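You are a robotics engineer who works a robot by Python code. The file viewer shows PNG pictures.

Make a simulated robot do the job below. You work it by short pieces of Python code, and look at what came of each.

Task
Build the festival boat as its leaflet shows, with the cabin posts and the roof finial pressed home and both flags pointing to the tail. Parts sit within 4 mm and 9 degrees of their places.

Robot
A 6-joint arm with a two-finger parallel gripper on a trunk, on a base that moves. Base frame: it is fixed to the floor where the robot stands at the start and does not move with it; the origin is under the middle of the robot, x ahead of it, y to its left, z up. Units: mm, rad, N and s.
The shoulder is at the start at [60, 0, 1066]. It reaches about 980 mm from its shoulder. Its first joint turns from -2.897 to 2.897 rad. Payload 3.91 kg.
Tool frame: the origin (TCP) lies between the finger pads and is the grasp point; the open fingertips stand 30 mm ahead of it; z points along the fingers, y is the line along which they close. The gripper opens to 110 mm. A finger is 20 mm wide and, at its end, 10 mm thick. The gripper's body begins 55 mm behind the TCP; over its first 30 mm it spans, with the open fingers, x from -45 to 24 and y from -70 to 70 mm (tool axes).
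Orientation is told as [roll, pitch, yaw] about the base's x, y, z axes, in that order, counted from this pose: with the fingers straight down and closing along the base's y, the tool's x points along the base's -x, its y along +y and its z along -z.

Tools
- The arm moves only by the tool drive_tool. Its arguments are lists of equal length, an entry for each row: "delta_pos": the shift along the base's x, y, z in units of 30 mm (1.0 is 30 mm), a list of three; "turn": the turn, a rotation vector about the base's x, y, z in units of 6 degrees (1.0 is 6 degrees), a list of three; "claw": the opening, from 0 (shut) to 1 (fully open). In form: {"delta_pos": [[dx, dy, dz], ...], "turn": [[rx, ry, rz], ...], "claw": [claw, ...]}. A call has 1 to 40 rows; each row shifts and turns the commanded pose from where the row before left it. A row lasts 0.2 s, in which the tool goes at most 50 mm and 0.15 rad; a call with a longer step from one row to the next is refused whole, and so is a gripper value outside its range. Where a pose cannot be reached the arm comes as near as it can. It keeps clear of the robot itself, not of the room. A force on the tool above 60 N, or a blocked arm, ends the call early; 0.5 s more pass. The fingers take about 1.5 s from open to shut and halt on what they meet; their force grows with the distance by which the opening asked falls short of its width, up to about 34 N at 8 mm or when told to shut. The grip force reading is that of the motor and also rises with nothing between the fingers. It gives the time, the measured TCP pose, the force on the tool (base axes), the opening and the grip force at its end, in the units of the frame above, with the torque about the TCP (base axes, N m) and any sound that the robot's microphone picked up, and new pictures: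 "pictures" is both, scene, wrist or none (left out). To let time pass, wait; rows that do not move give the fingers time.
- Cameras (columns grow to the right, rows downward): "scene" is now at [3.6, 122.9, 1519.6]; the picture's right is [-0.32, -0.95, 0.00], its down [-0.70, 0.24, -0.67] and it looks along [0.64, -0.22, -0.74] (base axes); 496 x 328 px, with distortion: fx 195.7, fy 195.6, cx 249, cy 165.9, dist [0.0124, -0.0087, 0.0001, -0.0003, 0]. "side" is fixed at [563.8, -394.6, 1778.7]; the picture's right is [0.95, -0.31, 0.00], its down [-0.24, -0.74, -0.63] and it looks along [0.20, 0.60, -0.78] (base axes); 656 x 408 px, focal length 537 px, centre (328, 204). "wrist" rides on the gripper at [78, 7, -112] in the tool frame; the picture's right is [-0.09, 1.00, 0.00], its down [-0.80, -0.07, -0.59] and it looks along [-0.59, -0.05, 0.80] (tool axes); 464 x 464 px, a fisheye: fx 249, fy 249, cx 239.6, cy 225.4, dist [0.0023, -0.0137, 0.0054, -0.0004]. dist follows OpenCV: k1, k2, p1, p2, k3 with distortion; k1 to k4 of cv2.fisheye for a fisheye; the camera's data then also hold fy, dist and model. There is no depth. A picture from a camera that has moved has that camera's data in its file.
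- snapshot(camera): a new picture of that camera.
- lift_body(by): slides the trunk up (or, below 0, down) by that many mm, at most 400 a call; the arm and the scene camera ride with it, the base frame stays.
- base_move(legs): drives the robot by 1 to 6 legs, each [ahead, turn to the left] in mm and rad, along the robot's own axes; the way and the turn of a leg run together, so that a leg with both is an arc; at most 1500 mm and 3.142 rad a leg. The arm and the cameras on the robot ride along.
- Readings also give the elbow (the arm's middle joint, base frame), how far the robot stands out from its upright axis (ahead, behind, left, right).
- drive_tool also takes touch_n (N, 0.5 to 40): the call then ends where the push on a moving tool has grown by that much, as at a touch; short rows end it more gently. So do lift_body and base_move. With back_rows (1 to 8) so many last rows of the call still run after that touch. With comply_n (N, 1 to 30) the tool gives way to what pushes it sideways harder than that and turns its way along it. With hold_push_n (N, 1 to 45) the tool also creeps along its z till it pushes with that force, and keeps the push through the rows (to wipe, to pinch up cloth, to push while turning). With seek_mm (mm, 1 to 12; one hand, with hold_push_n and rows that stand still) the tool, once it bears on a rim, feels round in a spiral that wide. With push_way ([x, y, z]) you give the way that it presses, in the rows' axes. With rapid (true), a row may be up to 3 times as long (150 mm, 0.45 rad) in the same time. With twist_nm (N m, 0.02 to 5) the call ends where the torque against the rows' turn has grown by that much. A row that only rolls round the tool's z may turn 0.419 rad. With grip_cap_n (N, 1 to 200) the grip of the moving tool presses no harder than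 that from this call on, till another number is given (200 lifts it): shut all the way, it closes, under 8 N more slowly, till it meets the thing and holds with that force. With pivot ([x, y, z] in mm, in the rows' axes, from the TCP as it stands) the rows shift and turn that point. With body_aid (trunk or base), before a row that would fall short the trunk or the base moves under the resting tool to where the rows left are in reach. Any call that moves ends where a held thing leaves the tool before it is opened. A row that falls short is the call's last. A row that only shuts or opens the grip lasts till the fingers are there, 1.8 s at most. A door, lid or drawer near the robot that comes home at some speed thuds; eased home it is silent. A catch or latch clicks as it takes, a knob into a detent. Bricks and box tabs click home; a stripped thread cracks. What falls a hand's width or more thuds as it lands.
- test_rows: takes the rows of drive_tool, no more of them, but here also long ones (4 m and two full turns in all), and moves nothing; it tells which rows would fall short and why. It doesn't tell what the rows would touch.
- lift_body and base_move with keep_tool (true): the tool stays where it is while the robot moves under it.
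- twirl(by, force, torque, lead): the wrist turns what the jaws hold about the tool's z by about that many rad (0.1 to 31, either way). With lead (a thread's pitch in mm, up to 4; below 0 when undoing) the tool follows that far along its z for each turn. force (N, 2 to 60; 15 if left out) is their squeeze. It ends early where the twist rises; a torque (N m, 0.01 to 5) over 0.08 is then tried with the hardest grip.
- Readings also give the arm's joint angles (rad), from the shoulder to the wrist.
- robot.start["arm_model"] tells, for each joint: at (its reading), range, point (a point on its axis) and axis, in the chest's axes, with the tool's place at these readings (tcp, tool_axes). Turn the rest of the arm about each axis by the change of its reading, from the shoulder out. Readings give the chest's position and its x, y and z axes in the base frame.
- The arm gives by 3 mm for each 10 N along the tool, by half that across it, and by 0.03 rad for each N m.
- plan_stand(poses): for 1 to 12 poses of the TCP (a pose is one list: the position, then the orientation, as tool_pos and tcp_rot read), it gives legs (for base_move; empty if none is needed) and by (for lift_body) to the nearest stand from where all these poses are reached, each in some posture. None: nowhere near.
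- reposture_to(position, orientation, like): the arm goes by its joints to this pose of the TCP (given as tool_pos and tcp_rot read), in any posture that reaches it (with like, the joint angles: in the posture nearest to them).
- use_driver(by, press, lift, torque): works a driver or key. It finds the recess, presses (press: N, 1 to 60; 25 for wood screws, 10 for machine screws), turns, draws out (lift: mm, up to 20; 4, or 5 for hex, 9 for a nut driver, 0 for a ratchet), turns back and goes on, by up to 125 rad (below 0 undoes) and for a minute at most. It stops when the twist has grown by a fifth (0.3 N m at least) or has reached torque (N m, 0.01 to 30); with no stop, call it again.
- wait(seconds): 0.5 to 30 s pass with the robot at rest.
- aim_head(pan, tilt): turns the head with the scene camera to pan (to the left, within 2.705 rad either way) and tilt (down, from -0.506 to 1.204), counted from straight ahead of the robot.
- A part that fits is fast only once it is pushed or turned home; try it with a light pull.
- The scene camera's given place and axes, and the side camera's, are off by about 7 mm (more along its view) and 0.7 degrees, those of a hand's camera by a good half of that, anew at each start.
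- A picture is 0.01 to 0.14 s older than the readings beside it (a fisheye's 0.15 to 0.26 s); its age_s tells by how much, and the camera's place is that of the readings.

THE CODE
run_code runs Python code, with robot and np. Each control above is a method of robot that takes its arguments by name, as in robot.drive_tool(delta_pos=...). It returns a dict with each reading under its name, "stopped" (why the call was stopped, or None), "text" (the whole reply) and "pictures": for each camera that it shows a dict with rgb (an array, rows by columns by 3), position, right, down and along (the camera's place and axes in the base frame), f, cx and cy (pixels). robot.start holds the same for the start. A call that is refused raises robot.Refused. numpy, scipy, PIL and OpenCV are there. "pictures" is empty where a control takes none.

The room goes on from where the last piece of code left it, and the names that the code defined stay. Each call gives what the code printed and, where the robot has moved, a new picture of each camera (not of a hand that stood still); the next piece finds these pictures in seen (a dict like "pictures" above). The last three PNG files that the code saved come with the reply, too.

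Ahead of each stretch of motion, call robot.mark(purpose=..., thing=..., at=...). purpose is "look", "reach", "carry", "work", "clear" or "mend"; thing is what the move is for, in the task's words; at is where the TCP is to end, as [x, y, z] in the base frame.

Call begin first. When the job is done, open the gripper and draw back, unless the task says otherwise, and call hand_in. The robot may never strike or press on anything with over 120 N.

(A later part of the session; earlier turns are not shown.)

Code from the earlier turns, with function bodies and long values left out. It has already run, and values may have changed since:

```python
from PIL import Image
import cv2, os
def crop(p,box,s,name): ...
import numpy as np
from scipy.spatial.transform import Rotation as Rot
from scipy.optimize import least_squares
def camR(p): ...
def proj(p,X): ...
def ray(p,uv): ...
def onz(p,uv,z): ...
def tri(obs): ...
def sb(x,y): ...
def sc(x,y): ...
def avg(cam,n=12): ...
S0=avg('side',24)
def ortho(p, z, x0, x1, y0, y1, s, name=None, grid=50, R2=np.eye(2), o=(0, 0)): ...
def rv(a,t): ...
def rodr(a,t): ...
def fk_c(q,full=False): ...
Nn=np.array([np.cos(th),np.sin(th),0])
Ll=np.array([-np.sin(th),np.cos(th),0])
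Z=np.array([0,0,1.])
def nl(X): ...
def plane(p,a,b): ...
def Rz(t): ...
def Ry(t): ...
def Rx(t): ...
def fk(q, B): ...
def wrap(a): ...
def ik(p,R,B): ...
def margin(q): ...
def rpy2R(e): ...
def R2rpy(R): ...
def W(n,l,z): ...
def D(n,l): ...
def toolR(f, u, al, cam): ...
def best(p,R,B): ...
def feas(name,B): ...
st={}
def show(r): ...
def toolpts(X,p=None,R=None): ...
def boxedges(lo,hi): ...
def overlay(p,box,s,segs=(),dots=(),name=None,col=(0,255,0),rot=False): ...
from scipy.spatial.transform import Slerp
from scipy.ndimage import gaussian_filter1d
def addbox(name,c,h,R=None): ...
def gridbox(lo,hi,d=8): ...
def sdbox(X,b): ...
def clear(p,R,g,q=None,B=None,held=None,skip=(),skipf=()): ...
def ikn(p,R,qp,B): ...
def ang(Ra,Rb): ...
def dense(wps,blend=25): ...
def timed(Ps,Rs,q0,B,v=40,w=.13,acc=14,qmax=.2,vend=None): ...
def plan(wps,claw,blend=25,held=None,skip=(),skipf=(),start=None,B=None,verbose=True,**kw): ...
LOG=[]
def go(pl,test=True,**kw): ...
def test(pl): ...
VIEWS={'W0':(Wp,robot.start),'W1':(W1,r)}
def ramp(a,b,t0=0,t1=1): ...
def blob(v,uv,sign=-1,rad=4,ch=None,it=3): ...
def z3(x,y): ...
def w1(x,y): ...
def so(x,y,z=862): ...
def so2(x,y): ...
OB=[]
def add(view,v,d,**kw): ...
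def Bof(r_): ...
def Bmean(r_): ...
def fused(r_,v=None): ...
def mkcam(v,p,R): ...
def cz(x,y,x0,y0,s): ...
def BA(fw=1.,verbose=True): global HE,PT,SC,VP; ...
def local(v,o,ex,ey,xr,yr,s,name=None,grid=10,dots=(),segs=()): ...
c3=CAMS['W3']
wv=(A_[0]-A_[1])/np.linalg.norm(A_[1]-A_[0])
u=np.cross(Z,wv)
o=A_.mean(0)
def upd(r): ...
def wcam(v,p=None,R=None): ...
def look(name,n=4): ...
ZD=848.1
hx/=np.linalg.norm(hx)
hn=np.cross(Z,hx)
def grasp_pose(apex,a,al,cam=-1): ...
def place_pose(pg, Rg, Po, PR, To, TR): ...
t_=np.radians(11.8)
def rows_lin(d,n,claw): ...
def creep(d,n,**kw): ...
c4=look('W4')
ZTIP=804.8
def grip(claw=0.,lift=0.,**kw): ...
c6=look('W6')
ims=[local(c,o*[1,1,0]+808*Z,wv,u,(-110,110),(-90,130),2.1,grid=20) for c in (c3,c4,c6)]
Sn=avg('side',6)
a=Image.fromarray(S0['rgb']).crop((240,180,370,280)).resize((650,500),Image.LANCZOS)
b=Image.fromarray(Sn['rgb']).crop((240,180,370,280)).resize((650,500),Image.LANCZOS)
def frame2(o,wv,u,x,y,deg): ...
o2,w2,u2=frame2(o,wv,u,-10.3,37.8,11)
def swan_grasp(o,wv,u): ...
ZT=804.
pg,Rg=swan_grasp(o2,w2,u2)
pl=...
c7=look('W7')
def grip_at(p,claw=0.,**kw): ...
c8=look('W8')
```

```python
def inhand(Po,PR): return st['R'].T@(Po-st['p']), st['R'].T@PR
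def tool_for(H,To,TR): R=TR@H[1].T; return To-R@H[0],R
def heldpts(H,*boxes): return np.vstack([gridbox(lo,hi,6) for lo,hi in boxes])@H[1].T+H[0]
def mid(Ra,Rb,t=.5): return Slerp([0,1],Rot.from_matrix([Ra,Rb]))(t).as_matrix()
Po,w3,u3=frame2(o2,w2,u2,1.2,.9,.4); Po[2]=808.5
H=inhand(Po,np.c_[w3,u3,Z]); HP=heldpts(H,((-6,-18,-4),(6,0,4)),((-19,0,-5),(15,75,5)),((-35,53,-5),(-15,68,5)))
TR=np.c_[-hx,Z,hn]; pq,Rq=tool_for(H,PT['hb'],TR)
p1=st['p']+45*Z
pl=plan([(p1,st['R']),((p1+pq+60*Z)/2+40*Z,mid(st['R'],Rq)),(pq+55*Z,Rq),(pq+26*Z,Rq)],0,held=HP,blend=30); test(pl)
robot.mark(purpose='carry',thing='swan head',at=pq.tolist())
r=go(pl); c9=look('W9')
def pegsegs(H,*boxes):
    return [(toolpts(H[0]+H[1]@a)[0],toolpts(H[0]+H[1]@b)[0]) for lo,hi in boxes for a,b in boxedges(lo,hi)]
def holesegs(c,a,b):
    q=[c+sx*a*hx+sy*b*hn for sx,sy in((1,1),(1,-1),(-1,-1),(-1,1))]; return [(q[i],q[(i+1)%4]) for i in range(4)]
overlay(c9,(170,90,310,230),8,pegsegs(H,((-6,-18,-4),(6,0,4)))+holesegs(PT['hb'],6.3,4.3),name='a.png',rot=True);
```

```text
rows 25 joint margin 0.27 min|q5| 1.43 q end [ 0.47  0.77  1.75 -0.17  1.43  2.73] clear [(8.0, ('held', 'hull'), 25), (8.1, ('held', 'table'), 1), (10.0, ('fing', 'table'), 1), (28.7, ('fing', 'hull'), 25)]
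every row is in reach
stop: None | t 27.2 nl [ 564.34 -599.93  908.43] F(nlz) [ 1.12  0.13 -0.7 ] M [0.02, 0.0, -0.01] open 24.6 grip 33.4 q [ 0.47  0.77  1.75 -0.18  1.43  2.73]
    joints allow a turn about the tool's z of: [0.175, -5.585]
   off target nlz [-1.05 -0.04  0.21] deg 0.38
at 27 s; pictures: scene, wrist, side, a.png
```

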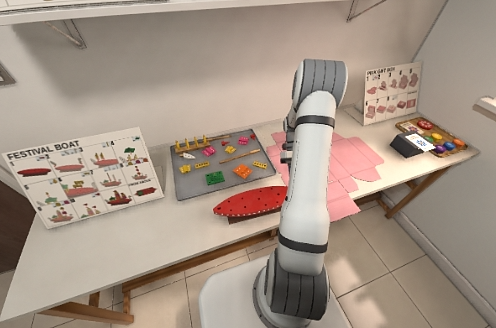

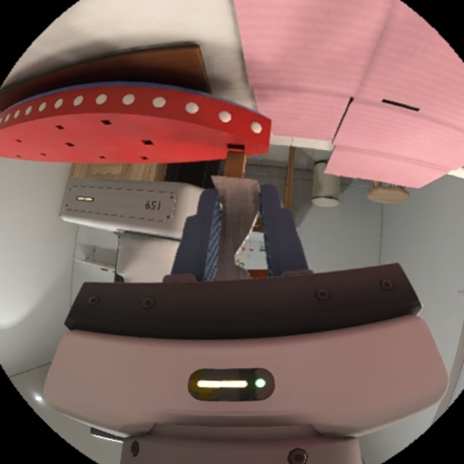

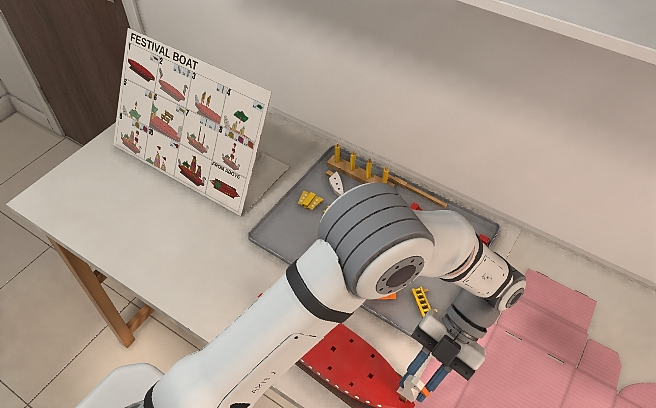

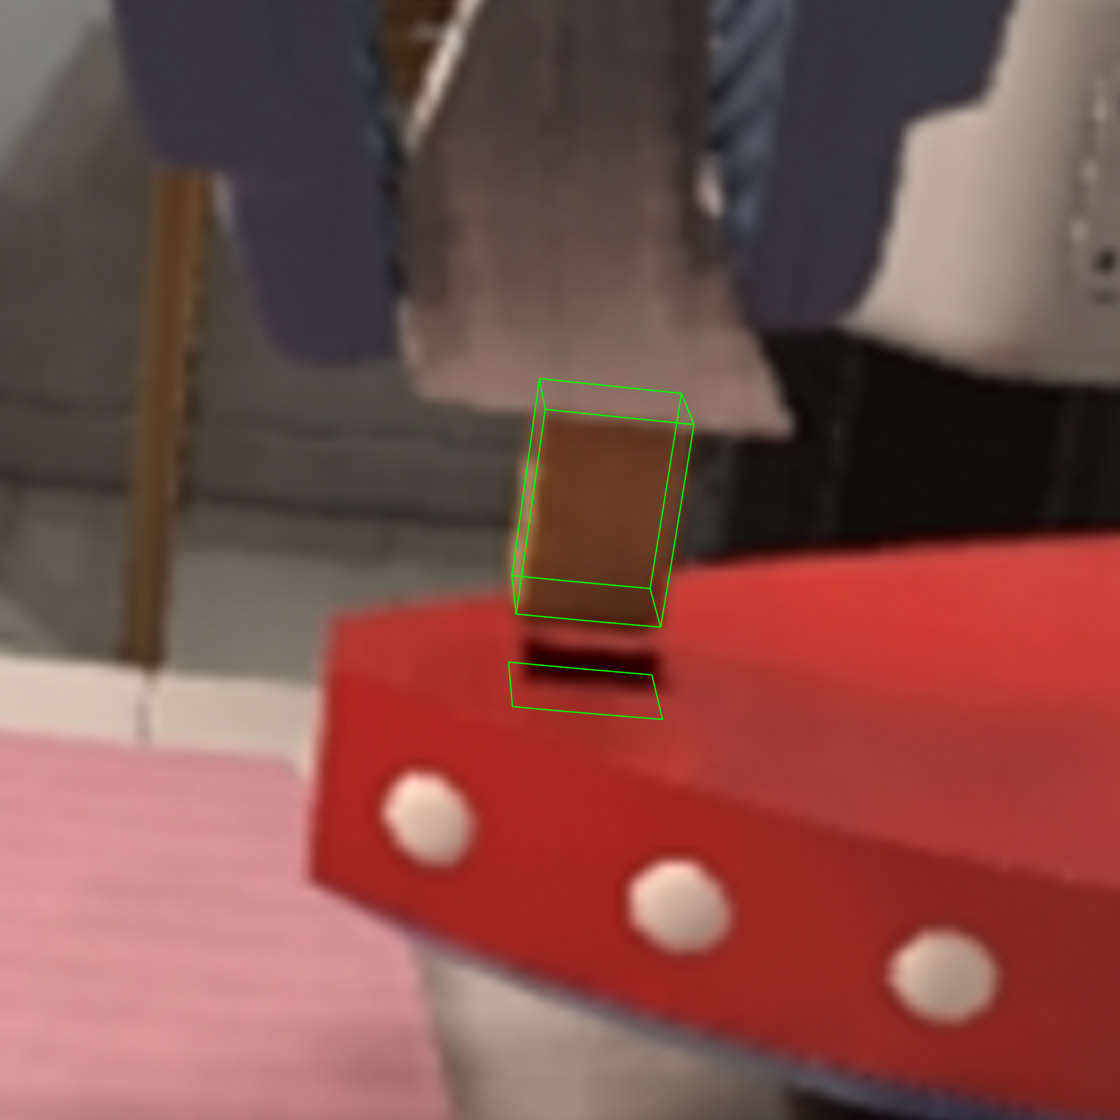

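```python
def ellblob(v,uv,cov,sign=-1,ch=0,it=4,k=1.0):
    g=v['f32'][...,ch]*sign; u=np.array(uv,float); Ci=np.linalg.inv(cov); R_=int(np.sqrt(np.linalg.eigvalsh(cov).max())*1.6+3)
    for _ in range(it):
        x0,y0=int(round(u[0])),int(round(u[1])); ys,xs=np.mgrid[y0-R_:y0+R_+1,x0-R_:x0+R_+1]; ys=np.clip(ys,0,463); xs=np.clip(xs,0,463)
        dd=np.stack([xs-u[0],ys-u[1]],-1); d=np.sqrt(np.einsum('...i,ij,...j',dd,Ci,dd)); pt=g[ys,xs]
        bg=np.median(pt[(d>.85)&(d<1.15)]); pk=pt[d<=.7].max(); w=(np.clip((pt-bg)/(pk-bg+1e-6),.2,.7)-.2)*(d<=1)
        u=np.array([(w*xs).sum(),(w*ys).sum()])/w.sum()
    return u
HS=dict(ht=(6.3,4.3),hb=(6.3,4.3),hm1=(4.5,4.5),hm2=(4.5,4.5))
def findpt(c,n,shift=(0,0)):
    X=PT[n]; a,b=HS.get(n,(3.3,3.3)) if n[0] in 'hr' else (2.3,2.3)
    u0=proj(c,X)[0]; J=np.c_[proj(c,X+a*1.25*hx)[0]-u0,proj(c,X+b*1.25*hn)[0]-u0]
    w_,V=np.linalg.eigh(J@J.T); cov=V@np.diag((np.sqrt(w_)+1.6)**2)@V.T
    sign,ch=(-1,0) if n[0] in 'ht' else (-1,1) if n[0]=='r' else (1,2)
    return ellblob(c,u0+shift,cov,sign,ch)
def addview(name,names,shift=(0,0),c=None,png=None):
    global OB
    v,r_=VIEWS[name]; c=wcam(v,*fused(r_,v)) if c is None else c
    OB=[o_ for o_ in OB if not(o_[0]==name and o_[1] in names)]; out={}
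    im=cv2.resize(v['rgb'],None,fx=3,fy=3,interpolation=cv2.INTER_CUBIC)
    for n in names:
        uv=findpt(c,n,shift); OB.append((name,n,uv)); out[n]=(uv-proj(c,PT[n])[0]).round(1).tolist()
        cv2.circle(im,tuple(np.round((uv*3+1)*16).astype(int).tolist()),32,(0,255,0),1,cv2.LINE_AA,4)
    print(name,out)
    if png: Image.fromarray(im[:1000]).save(png)
print({n:proj(c9,PT[n])[0].round().tolist() for n in PT if n[0]=='h'})
addview('W9',['hb','hm2','hm1','hrBF','hrBN','hrTF','hrTN'],(0,2.5),png='a.png')
print({n:proj(c7,PT[n])[0].round().tolist() for n in PT})
addview('W7',['ht','hpTF','hpTN','rNL','rNR'],png='b.png')
addview('W8',['ht','hpTF','hpTN','rNL','rNR','rFL'],png='c.png')
```

```text
{'hb': [236.0, 143.0], 'hm1': [69.0, 141.0], 'hm2': [147.0, 139.0], 'hpBF': [17.0, 138.0], 'hpBN': [42.0, 152.0], 'hpTF': [-5.0, 142.0], 'hpTN': [17.0, 154.0], 'hrBF': [105.0, 118.0], 'hrBN': [144.0, 155.0], 'hrTF': [58.0, 123.0], 'hrTN': [101.0, 155.0], 'ht': [-8.0, 150.0]}
W9 {'hb': [-0.9, 3.2], 'hm2': [0.4, 3.1], 'hm1': [0.7, 2.8], 'hrBF': [0.7, 3.8], 'hrBN': [0.5, 2.5], 'hrTF': [1.0, 3.4], 'hrTN': [1.0, 2.4]}
{'eye': [221.0, 218.0], 'hb': [-70.0, 257.0], 'hm1': [-42.0, 191.0], 'hm2': [-61.0, 231.0], 'hpBF': [-19.0, 166.0], 'hpBN': [-19.0, 140.0], 'hpTF': [10.0, 127.0], 'hpTN': [9.0, 104.0], 'hrBF': [-56.0, 245.0], 'hrBN': [-58.0, 203.0], 'hrTF': [-46.0, 223.0], 'hrTN': [-46.0, 179.0], 'ht': [37.0, 85.0], 'oF1': [44.0, 344.0], 'oF2': [43.0, 356.0], 'oF3': [41.0, 368.0], 'oN1': [18.0, 318.0], 'oN2': [17.0, 331.0], 'oN3': [16.0, 343.0], 'rFL': [157.0, 273.0], 'rFR': [104.0, 314.0], 'rNL': [128.0, 225.0], 'rNR': [79.0, 268.0], 't1': [350.0, 384.0], 't2': [371.0, 381.0], 't3': [391.0, 378.0], 'y1a': [348.0, 246.0], 'y1b': [358.0, 258.0], 'y1c': [367.0, 269.0]}
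W7 {'ht': [-0.1, 0.7], 'hpTF': [-0.0, 0.7], 'hpTN': [-0.0, 0.6], 'rNL': [-0.2, 0.3], 'rNR': [0.1, 0.4]}
W8 {'ht': [0.2, 0.6], 'hpTF': [0.2, 0.6], 'hpTN': [0.0, 0.5], 'rNL': [0.1, -0.2], 'rNR': [0.4, -0.1], 'rFL': [0.5, -0.5]}
at 27 s; pictures: a.png, b.png, c.png
```

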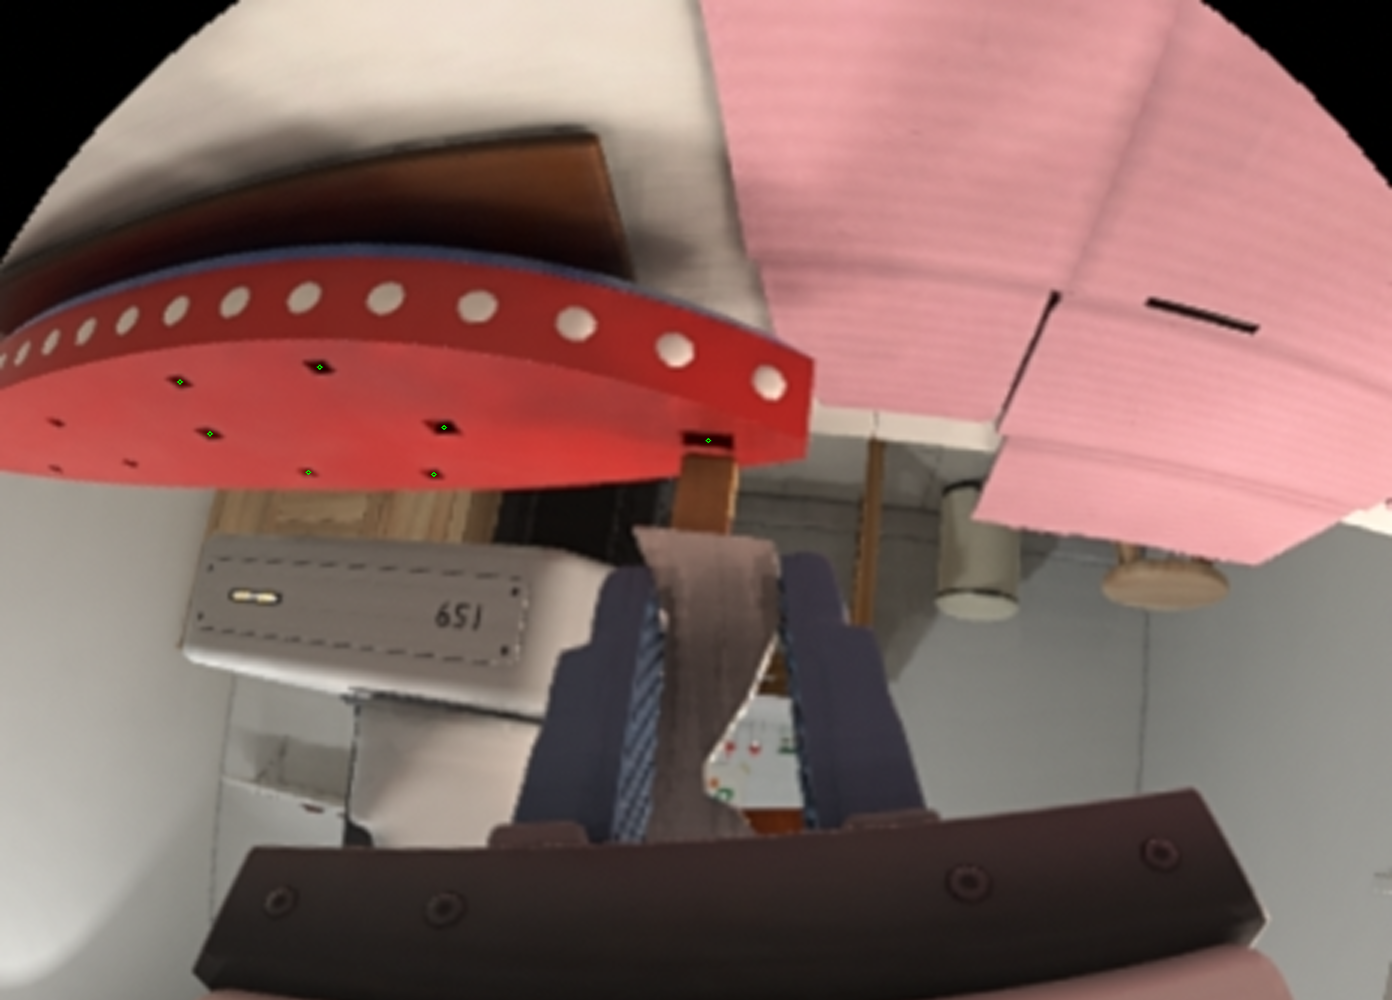

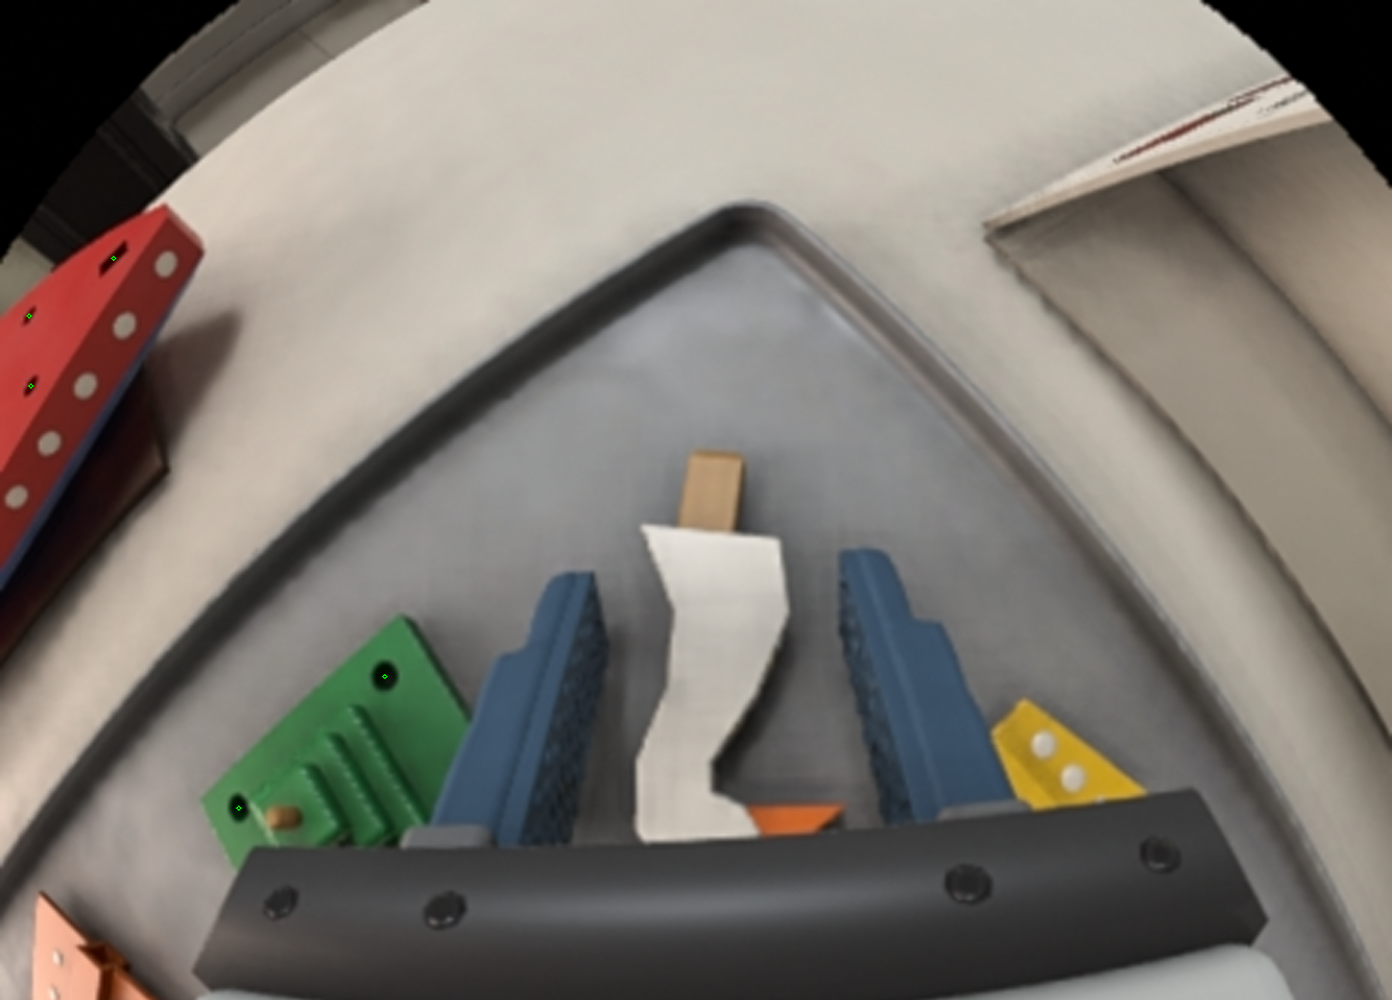

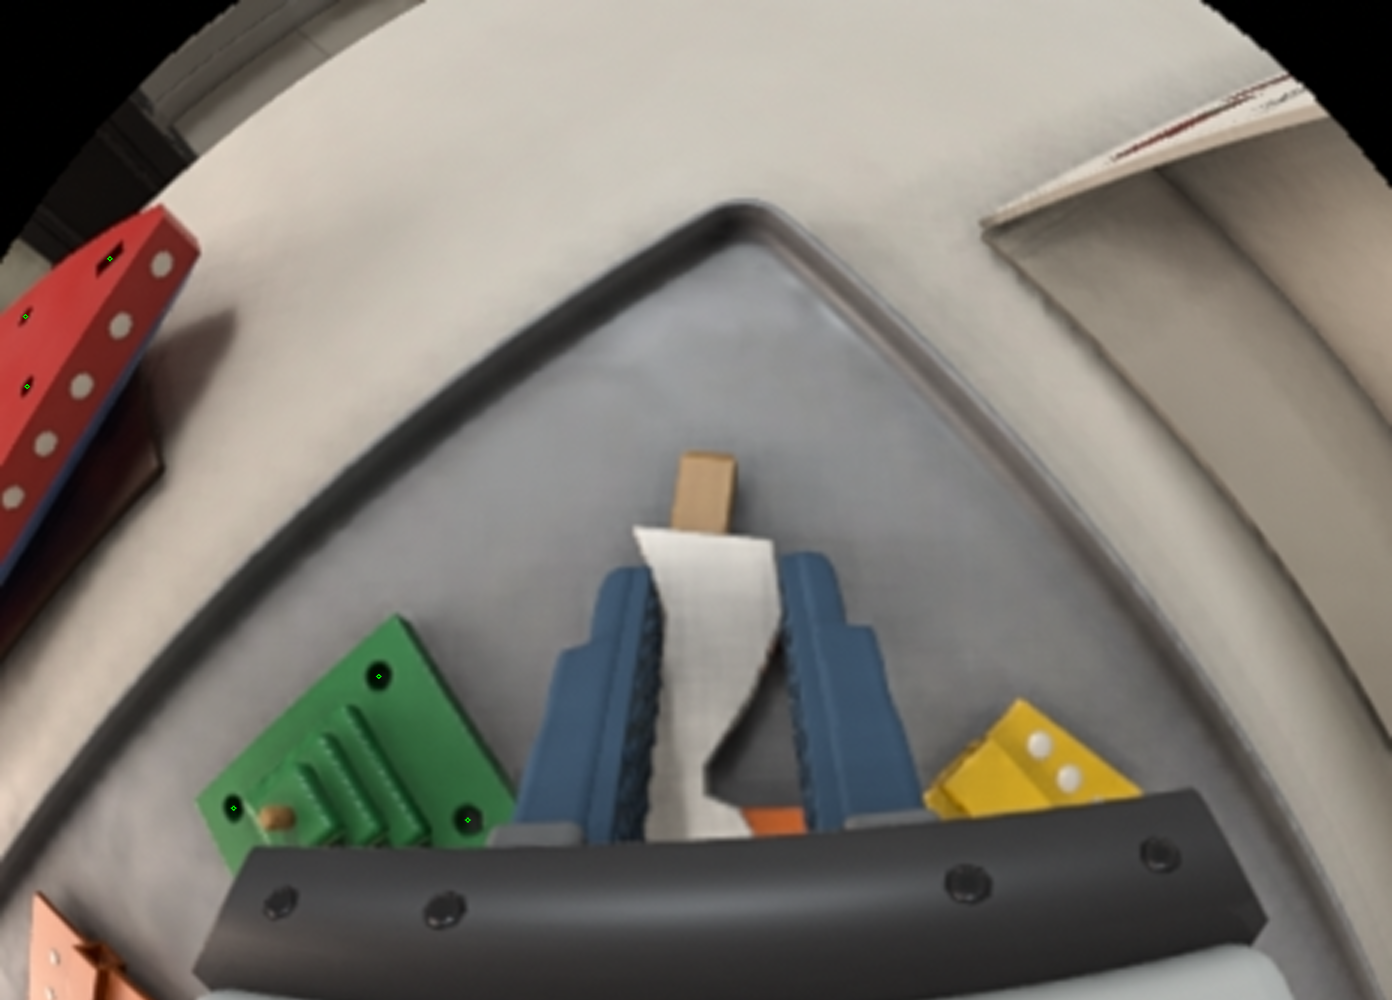

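```python
addview('W9',['hpBF','hpBN'],(1,2.5))
addview('W7',['y1a','y1b','oN1','oN2'])
CAMS=BA(0.01); print(); CAMS=BA(1)
for n in ('hb','ht','hm1','eye','rNL','y1a','t1','oN1'): print(n,nl(PT[n])[0])
print(np.linalg.norm(PT['hb']-PT['ht']),np.linalg.norm(PT['hpTF']-PT['hpBF']))
```

```text
W9 {'hpBF': [1.2, 2.8], 'hpBN': [0.9, 2.4]}
W7 {'y1a': [-0.5, 1.2], 'y1b': [-0.5, 0.6], 'oN1': [-0.3, 0.7], 'oN2': [-0.2, 0.4]}
HE dpos [0.83 0.65 6.48] +- [0.54 0.37 0.76] drot deg [0.04 0.25 0.23] +- [0.06 0.1  0.07] side [-2.72  0.13  2.94] [-0.01 -0.39  0.42] finger w,zt,deck,dy [  9.5   30.   849.56   0.  ] [1.   0.5  0.72 0.3 ]
rms 0.06774598877047733 finger [[1.8, -0.3], [1.7, 1.5], [-1.6, 0.1], [-1.1, 2.0], [1.4, -0.7], [1.6, 0.5], [-1.7, -0.8], [-1.7, 0.4]]
worst [('W1', 'oN1', [0.0, 0.2]), ('W1', 'oF1', [0.2, -0.1]), ('W7', 'oN1', [0.1, -0.2]), ('W9', 'hrTN', [-0.2, 0.1]), ('S0', 'rFL', [-0.2, 0.0]), ('S0', 'eye', [0.0, -0.2])]
{'W1': [0.1, 0.1, 0.0], 'W2': [-0.1, -0.6, 0.1], 'W3': [0.3, 0.2, -0.5], 'W7': [-0.5, 0.1, -0.1], 'W8': [-0.0, 0.0, 0.2], 'W9': [0.2, 0.0, 0.2]}

HE dpos [0.43 0.76 6.42] +- [0.43 0.22 0.46] drot deg [0.06 0.3  0.26] +- [0.06 0.1  0.06] side [-2.06  0.64  3.08] [-0.03 -0.35  0.4 ] finger w,zt,deck,dy [  8.95  29.91 849.63   0.89] [0.18 0.46 0.46 0.19]
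rms 0.06886779702791282 finger [[0.4, 0.2], [0.1, 0.7], [-0.2, 0.4], [0.3, 0.9], [0.2, -0.1], [0.0, -0.4], [-0.4, -0.5], [-0.3, -0.7]]
worst [('W1', 'oF1', [0.2, -0.1]), ('W1', 'oN1', [0.1, 0.2]), ('W7', 'oN1', [0.1, -0.2]), ('W9', 'hrTN', [-0.2, 0.1]), ('S0', 'rFL', [-0.2, 0.0]), ('W2', 'y1a', [-0.2, 0.1])]
{'W1': [0.1, 0.1, 0.1], 'W2': [-0.1, -0.7, 0.0], 'W3': [0.3, 0.3, -0.4], 'W7': [-0.5, 0.0, -0.0], 'W8': [-0.0, -0.0, 0.3], 'W9': [0.3, 0.2, 0.0]}
hb [ 539.8  -587.21  849.63]
ht [ 559.57 -277.88  849.63]
hm1 [ 549.42 -437.44  849.63]
eye [ 761.81 -216.21  815.05]
rNL [ 723.8  -270.29  811.02]
y1a [ 825.79 -164.28  813.3 ]
t1 [ 905.13 -217.1   813.09]
oN1 [ 712.8  -429.89  812.45]
309.9621057841194 54.99865407801017
at 27 s; pictures: none, as the robot has not moved
```

```python
def sethull():
    global hx,hn,ZD,TR
    hx=PT['hb']-PT['ht']; hx[2]=0; hx/=np.linalg.norm(hx); hn=np.cross(Z,hx); ZD=PT['hb'][2]
    addbox('hull',np.r_[((PT['hb']+PT['ht'])/2)[:2],ZD-23],(50,177,23),np.c_[hn,-hx,Z])
sethull(); ZT=804.3
def sample(v,X):
    uv=proj(v,X).astype(np.float32); im=v.get('f32',v['rgb'].astype(np.float32))
    return cv2.remap(im,uv[:,0][None],uv[:,1][None],cv2.INTER_CUBIC)[0]
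def edge(v,a,b,half=2.5,wgt=(1,1,1),n=9,nrm=None):
    """offset (mm) of the strongest edge along the in-plane normal of segment a-b"""
    t=(b-a)/np.linalg.norm(b-a); nr=np.cross(t,Z) if nrm is None else nrm; s=np.arange(-half,half,.05)
    pr=np.mean([sample(v,a+(b-a)*k+np.outer(s,nr))@np.array(wgt,float) for k in np.linspace(0,1,n)],0)
    g=np.abs(gaussian_filter1d(pr,5,order=1,mode='nearest')); i=g.argmax(); m=(g>g[i]*.5)&(np.abs(s-s[i])<1.2)
    return float((g[m]*s[m]).sum()/g[m].sum())
c8=CAMS['W8']; o8=Po*[1,1,0]+814.4*Z
def pp_(x,y,dz=0): return o8+x*w3+y*u3+dz*Z
e1=edge(c8,pp_(-13,0),pp_(-8,0),nrm=u3); e2=edge(c8,pp_(7,0),pp_(11,0),nrm=u3); print('shoulder',e1,e2)
for y0,y1 in((-7,-2),(-15,-10)):
    print('peg sides',-6+edge(c8,pp_(-6,y0,-1),pp_(-6,y1,-1),nrm=w3,wgt=(1,0,-1)),6+edge(c8,pp_(6,y0,-1),pp_(6,y1,-1),nrm=w3,wgt=(1,0,-1)))
print('tip',-18+edge(c8,pp_(-3,-18,-2),pp_(3,-18,-2),nrm=u3,wgt=(1,0,-1)))
local(c8,o8,w3,u3,(-25,25),(-25,25),20,'a.png',grid=5);
```

```text
shoulder -0.04443965762549758 0.04396141192332749
peg sides -6.496109824069006 6.145011403316853
peg sides -6.396487184204418 6.144661751212174
tip -19.595116830618053
at 27 s; pictures: a.png
```

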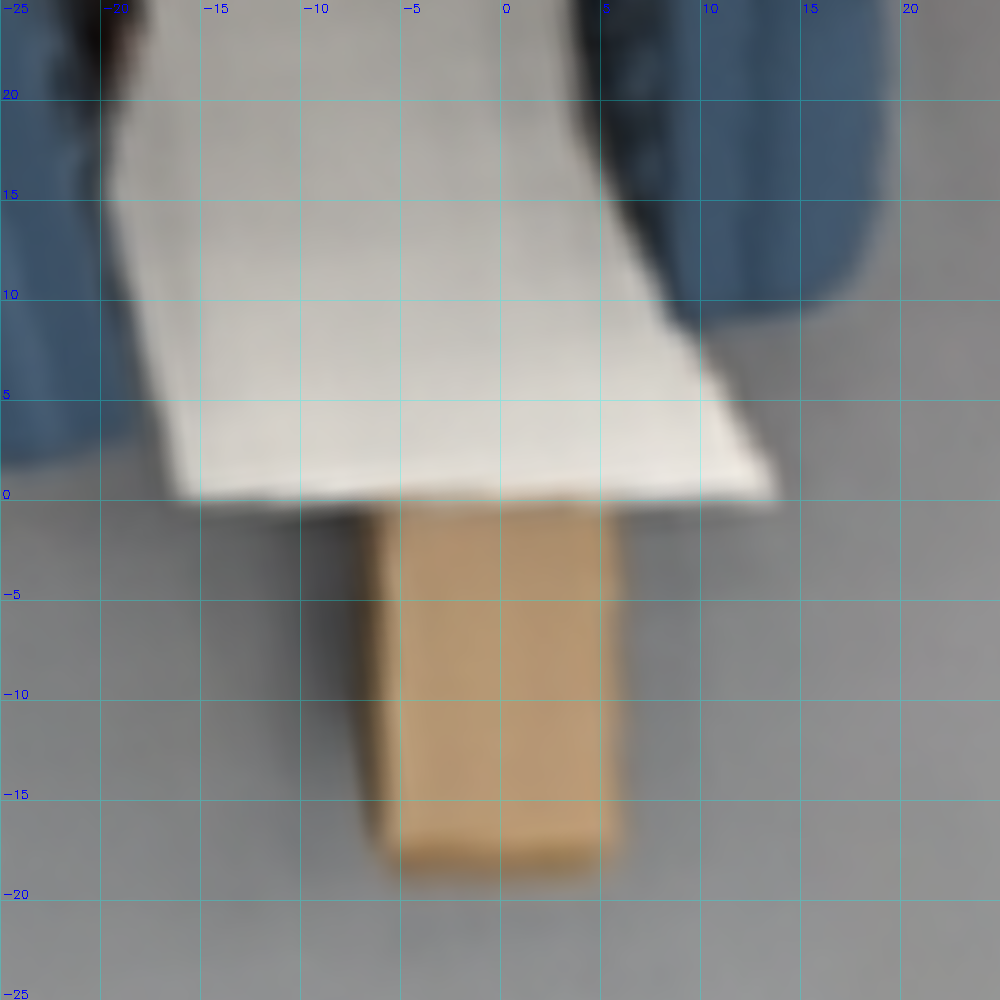

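```python
hc=(PT['hb']+PT['ht'])/2
HM={n:np.array([(PT[n]-hc)@hx,(PT[n]-hc)@hn,0]) for n in PT if n[0]=='h'}
print({n:v[:2].round(2).tolist() for n,v in HM.items()})
HM=dict(ht=(-155,0),hb=(155,0),hpTF=(-113,20),hpTN=(-113,-20),hpBF=(-58,20),hpBN=(-58,-20),hm1=(5,0),hm2=(88,0),hrTF=(22,33),hrTN=(22,-33),hrBF=(70,33),hrBN=(70,-33))
HULL=np.array([hc[0],hc[1],hc[2],np.arctan2(hx[1],hx[0])])
def hpt(xy,h=None,dz=0):
    h=HULL if h is None else h; return h[:3]+Rz(h[3])@np.array([xy[0],xy[1],dz])
def sethull2(h):
    global HULL
    HULL=np.array(h)
    for n in HM: PT[n]=hpt(HM[n])
    sethull()
def locate(name,names,shift=(0,0),sh=2.,png=None,n=4):
    """fit tool pose and hull pose to the holes seen in a fresh wrist picture"""
    c=look(name,n); p0,R0_=st['p'].copy(),st['R'].copy(); v=VIEWS[name][0]
    uv=np.array([findpt(c,k,shift) for k in names])
    def un(x): return p0+x[:3],Rot.from_rotvec(x[3:6]).as_matrix()@R0_,HULL+[x[6],x[7],0,x[8]]
    def res(x):
        p,R,h=un(x); e=proj(wcam(v,p,R),[hpt(HM[k],h) for k in names])-uv
        return np.r_[e.ravel()/.15,x[:3]/.4,x[3:6]/.0007,x[6:8]/sh,x[8]/(sh/150)]
    s=least_squares(res,np.zeros(9),loss='soft_l1',f_scale=2); p,R,h=un(s.x)
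    e=res(s.x)[:2*len(names)].reshape(-1,2)*.15
    print('locate: tool d',nl(s.x[:3])[0],'hull d',nl(np.r_[s.x[6:8],0])[0][:2],'%.2f deg'%np.degrees(s.x[8]),'res',dict(zip(names,np.linalg.norm(e,axis=1).round(2).tolist())))
    st['p'],st['R']=p,R; sethull2(h); c=wcam(v)
    if png:
        im=cv2.resize(v['rgb'],None,fx=3,fy=3,interpolation=cv2.INTER_CUBIC)
        for q in uv: cv2.circle(im,tuple(np.round((q*3+1)*16).astype(int).tolist()),32,(0,255,0),1,cv2.LINE_AA,4)
        Image.fromarray(im[:900]).save(png)
    return c
def report(H,To,TR,tip=(0,0,0)):
    Pw=st['p']+st['R']@(H[0]+H[1]@np.array(tip,float)); Rw=st['R']@H[1]; d=Pw-To; e=np.degrees(Rot.from_matrix(Rw@TR.T).as_rotvec())
    print('tip - target (along, across, up): %.2f %.2f %.2f'%(d@hx,d@hn,d[2]),' tilt deg about (along, across, up): %.2f %.2f %.2f'%(e@hx,e@hn,e[2])); return d
def step(p,R,n=None,claw=None,hold=0,**kw):
    d=p-st['p']; w=Rot.from_matrix(R@st['R'].T).as_rotvec(); n=n or max(2,int(np.ceil(np.linalg.norm(d)/5)))
    cl=st['claw'] if claw is None else claw
    r=upd(robot.drive_tool(delta_pos=[(d/n/30).tolist()]*n+[[0,0,0]]*hold,turn=[(w/n/np.radians(6)).tolist()]*n+[[0,0,0]]*hold,claw=[cl]*(n+hold),**kw)); st['claw']=cl; LOG.append(r); show(r); return r
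p8,R8=VP['W8']; Po[2]=809.4; H=(R8.T@(Po-p8),R8.T@np.c_[w3,u3,Z])
st['p'],st['R']=VP['W9']; TR=np.c_[-hx,Z,hn]
report(H,PT['hb'],TR,(0,-19.5,0))
pq,Rq=tool_for(H,PT['hb']+21.3*Z,TR)
r=step(pq,Rq,3,pictures='wrist')
c=locate('W10',['hm2','hm1','hrBF','hrBN','hrTF','hrTN','hpBF'],sh=.5); report(H,PT['hb'],TR,(0,-19.5,0))
overlay(c,(190,110,290,210),10,pegsegs(H,((-6,-19.5,-4),(6,0,4)))+holesegs(PT['hb'],6.3,4.3),name='a.png',rot=True);
```

```text
{'hb': [154.98, -0.0], 'hm1': [4.9, 0.05], 'hm2': [88.05, -0.02], 'hpBF': [-57.97, 19.95], 'hpBN': [-58.09, -19.99], 'hpTF': [-112.97, 20.1], 'hpTN': [-112.97, -19.99], 'hrBF': [69.89, 33.03], 'hrBN': [69.96, -32.94], 'hrTF': [21.89, 33.0], 'hrTN': [21.95, -33.04], 'ht': [-154.98, 0.0]}
tip - target (along, across, up): 1.33 1.07 5.15  tilt deg about (along, across, up): -0.13 -0.11 0.47
stop: None | t 28.2 nl [ 563.89 -598.99  904.5 ] F(nlz) [0.42 0.05 0.4 ] M [-0.03, 0.02, 0.0] open 24.6 grip 33.7 q [ 0.47  0.77  1.75 -0.17  1.42  2.73]
    joints allow a turn about the tool's z of: [0.175, -5.585]
locate: tool d [ 0.12  0.15 -0.16] hull d [-0.2  -0.24] 0.07 deg res {'hm2': 0.22, 'hm1': 0.03, 'hrBF': 0.13, 'hrBN': 0.15, 'hrTF': 0.12, 'hrTN': 0.16, 'hpBF': 0.07}
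tip - target (along, across, up): -0.85 -0.05 1.19  tilt deg about (along, across, up): -0.12 -0.10 -0.00
at 28 s; pictures: scene, wrist, side, a.png
```

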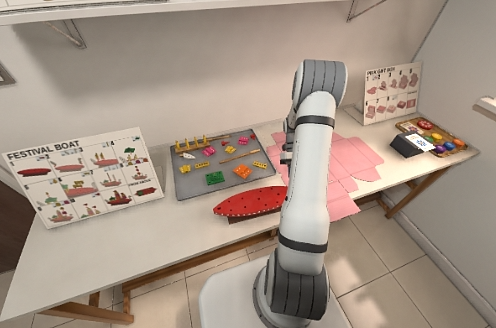

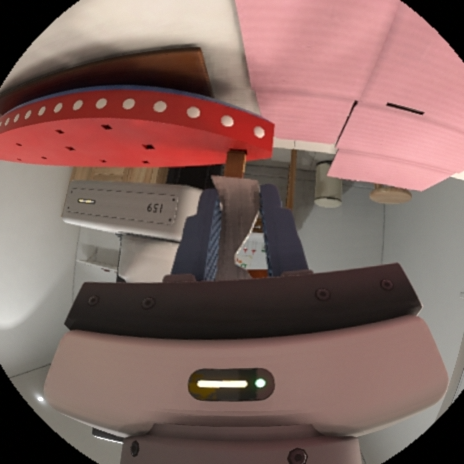

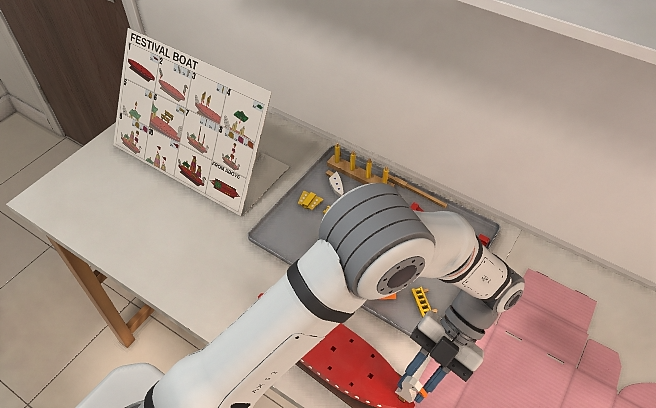

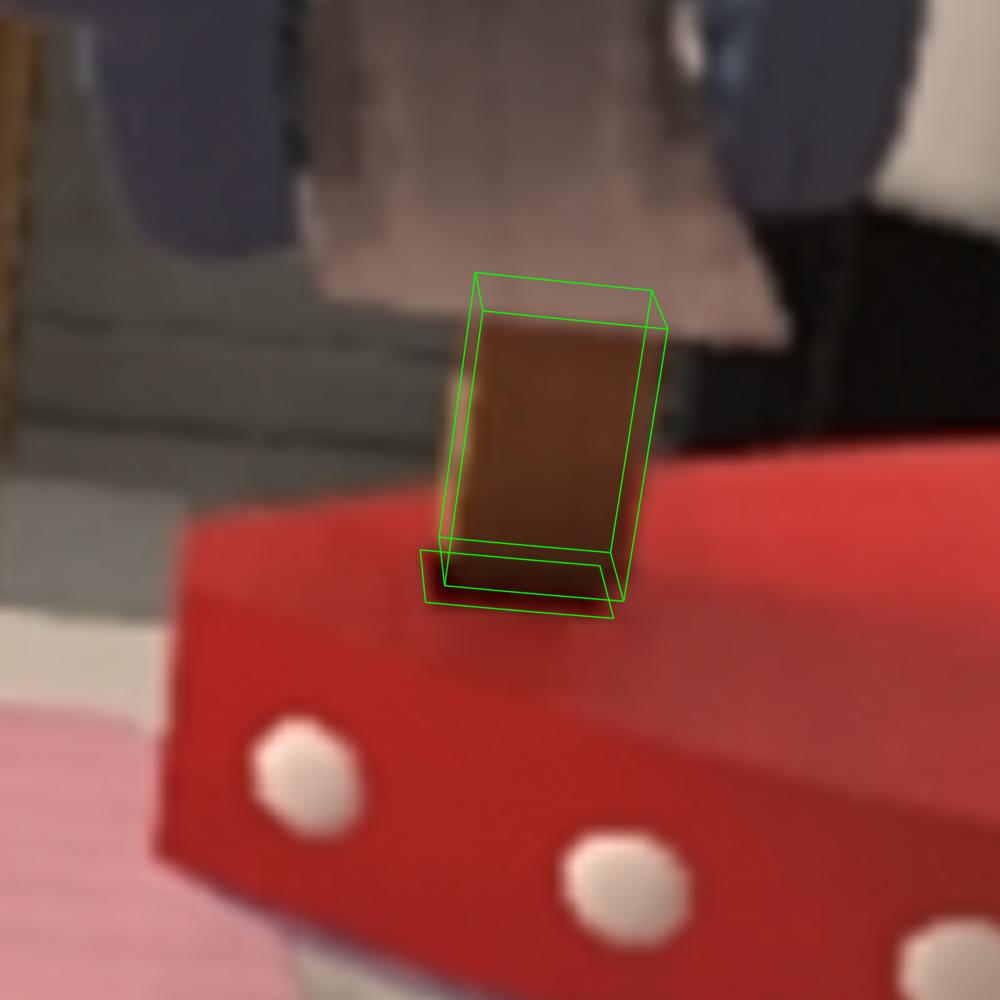

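```python
def drive(ds,claw=None,ws=None,**kw):
    cl=st['claw'] if claw is None else claw; cl=list(cl) if hasattr(cl,'__len__') else [cl]*len(ds)
    ws=[[0,0,0]]*len(ds) if ws is None else [(np.array(w)/np.radians(6)).tolist() for w in ws]
    r=upd(robot.drive_tool(delta_pos=[(np.array(d,float)/30).tolist() for d in ds],turn=ws,claw=cl,**kw)); st['claw']=cl[-1]; LOG.append(r); show(r); return r
r=drive([.7*hx-.3*Z]+[-1.2*Z]*4+[-3*Z]*4+[-1.2*Z]*3+[-.6*Z]*4,touch_n=7,pictures='wrist')
report(H,PT['hb'],TR)
c=look('W11'); overlay(c,(190,110,290,210),10,pegsegs(H,((-6,-19.5,-4),(6,0,4)))+holesegs(PT['hb'],6.3,4.3),name='a.png',rot=True);
```

```text
stop: stopped in row 16: the force on the tool changed by as much as was asked; the commanded pose now lies on the row's line, as far along as the tool got | t 32.1 nl [ 563.85 -599.47  883.54] F(nlz) [-1.78  0.    0.6 ] M [-0.05, 0.03, -0.01] open 24.6 grip 33.6 q [ 0.47  0.81  1.75 -0.18  1.39  2.74]
    joints allow a turn about the tool's z of: [0.175, -5.76]
    stopped in row 16: the force on the tool changed by as much as was asked; the commanded pose now lies on the row's line, as far along as the tool got
tip - target (along, across, up): -0.25 -0.19 -0.07  tilt deg about (along, across, up): -0.20 -0.04 0.07
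at 32 s; pictures: scene, wrist, side, a.png
```

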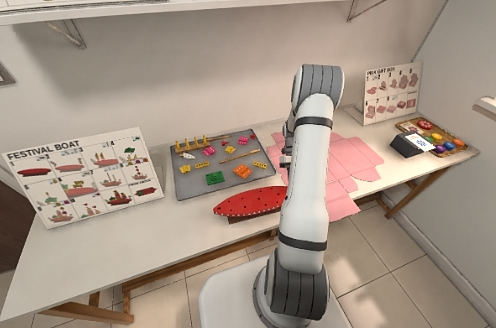

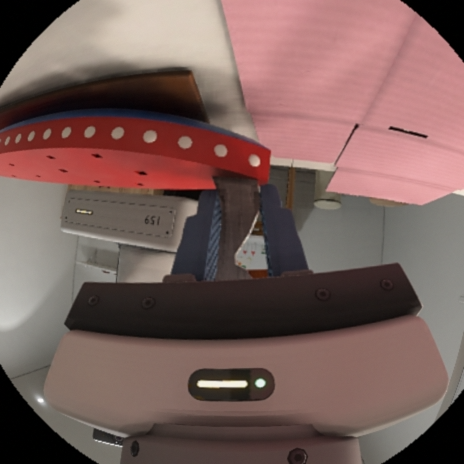

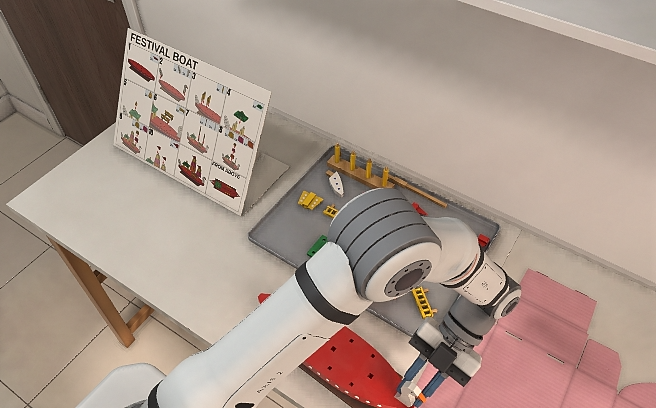

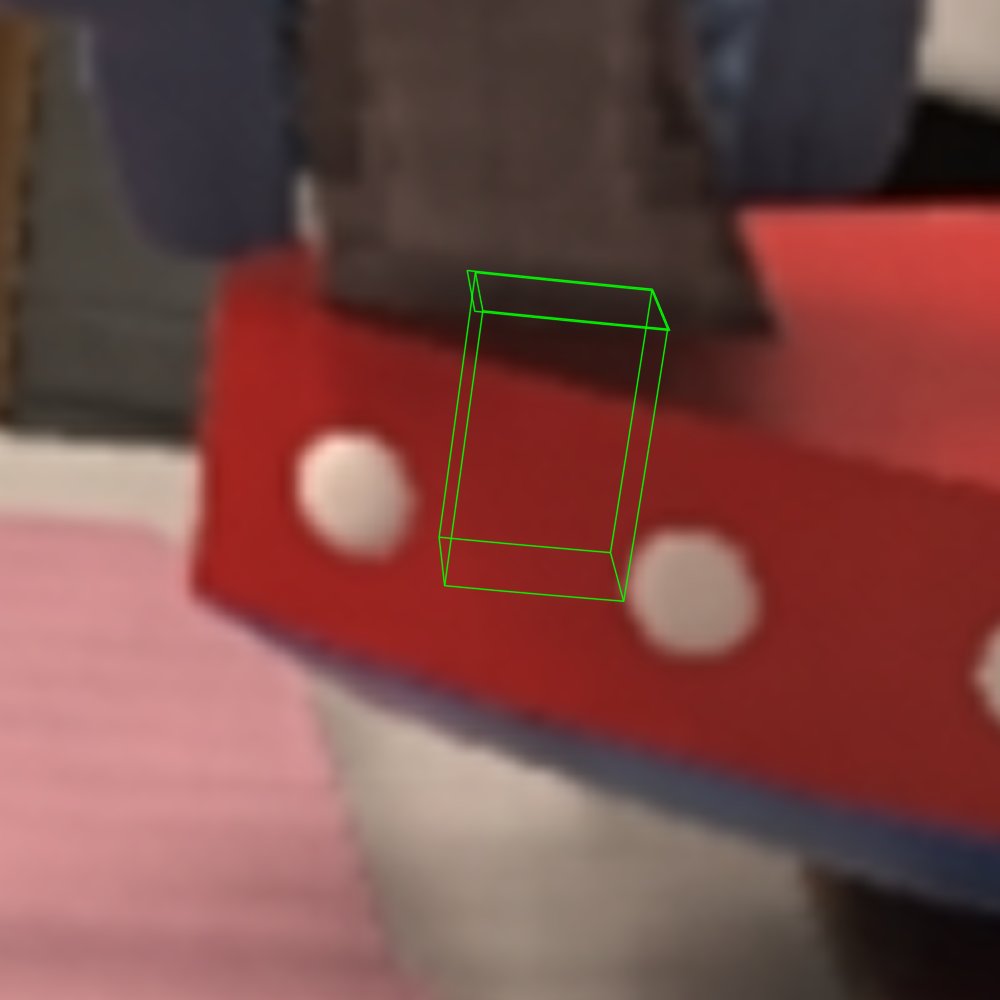

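```python
c2=CAMS['W2']
im1=local(c2,W(0,0,812.5),-Ll,Nn,(140,260),(860,1010),6.5); im2=local(SC,W(0,0,812.5),-Ll,Nn,(140,260),(860,1010),6.5)
Image.fromarray(np.hstack([im1,im2])).save('a.png')
for k in('t1','t2','t3'): print(nl(PT[k]))
# post tops and feet
for nm,a,b in [('p0 top',cz(822,545,370,170,12),cz(303,98,310,135,11)),('p1 top',cz(595,750,370,170,12),cz(477,182,310,135,11))]:
    X,e=tri([(c2,a),(SC,b)]); print(nm,nl(X),e)
print(nl(onz(SC,[cz(303,98,310,135,11),cz(477,182,310,135,11),cz(657,268,310,135,11),cz(843,358,310,135,11)],X[2])))
```

```text
[[ 905.13 -217.1   813.09]]
[[ 914.95 -204.49  813.87]]
[[ 926.35 -191.54  814.26]]
p0 top [[ 973.45 -166.47  878.39]] [0.1, 0.1]
p1 top [[ 974.35 -210.56  877.06]] [0.1, 0.1]
[[ 974.47 -165.79  877.06]
 [ 974.23 -210.6   877.06]
 [ 974.2  -255.68  877.06]
 [ 973.9  -301.27  877.06]]
at 32 s; pictures: a.png
```

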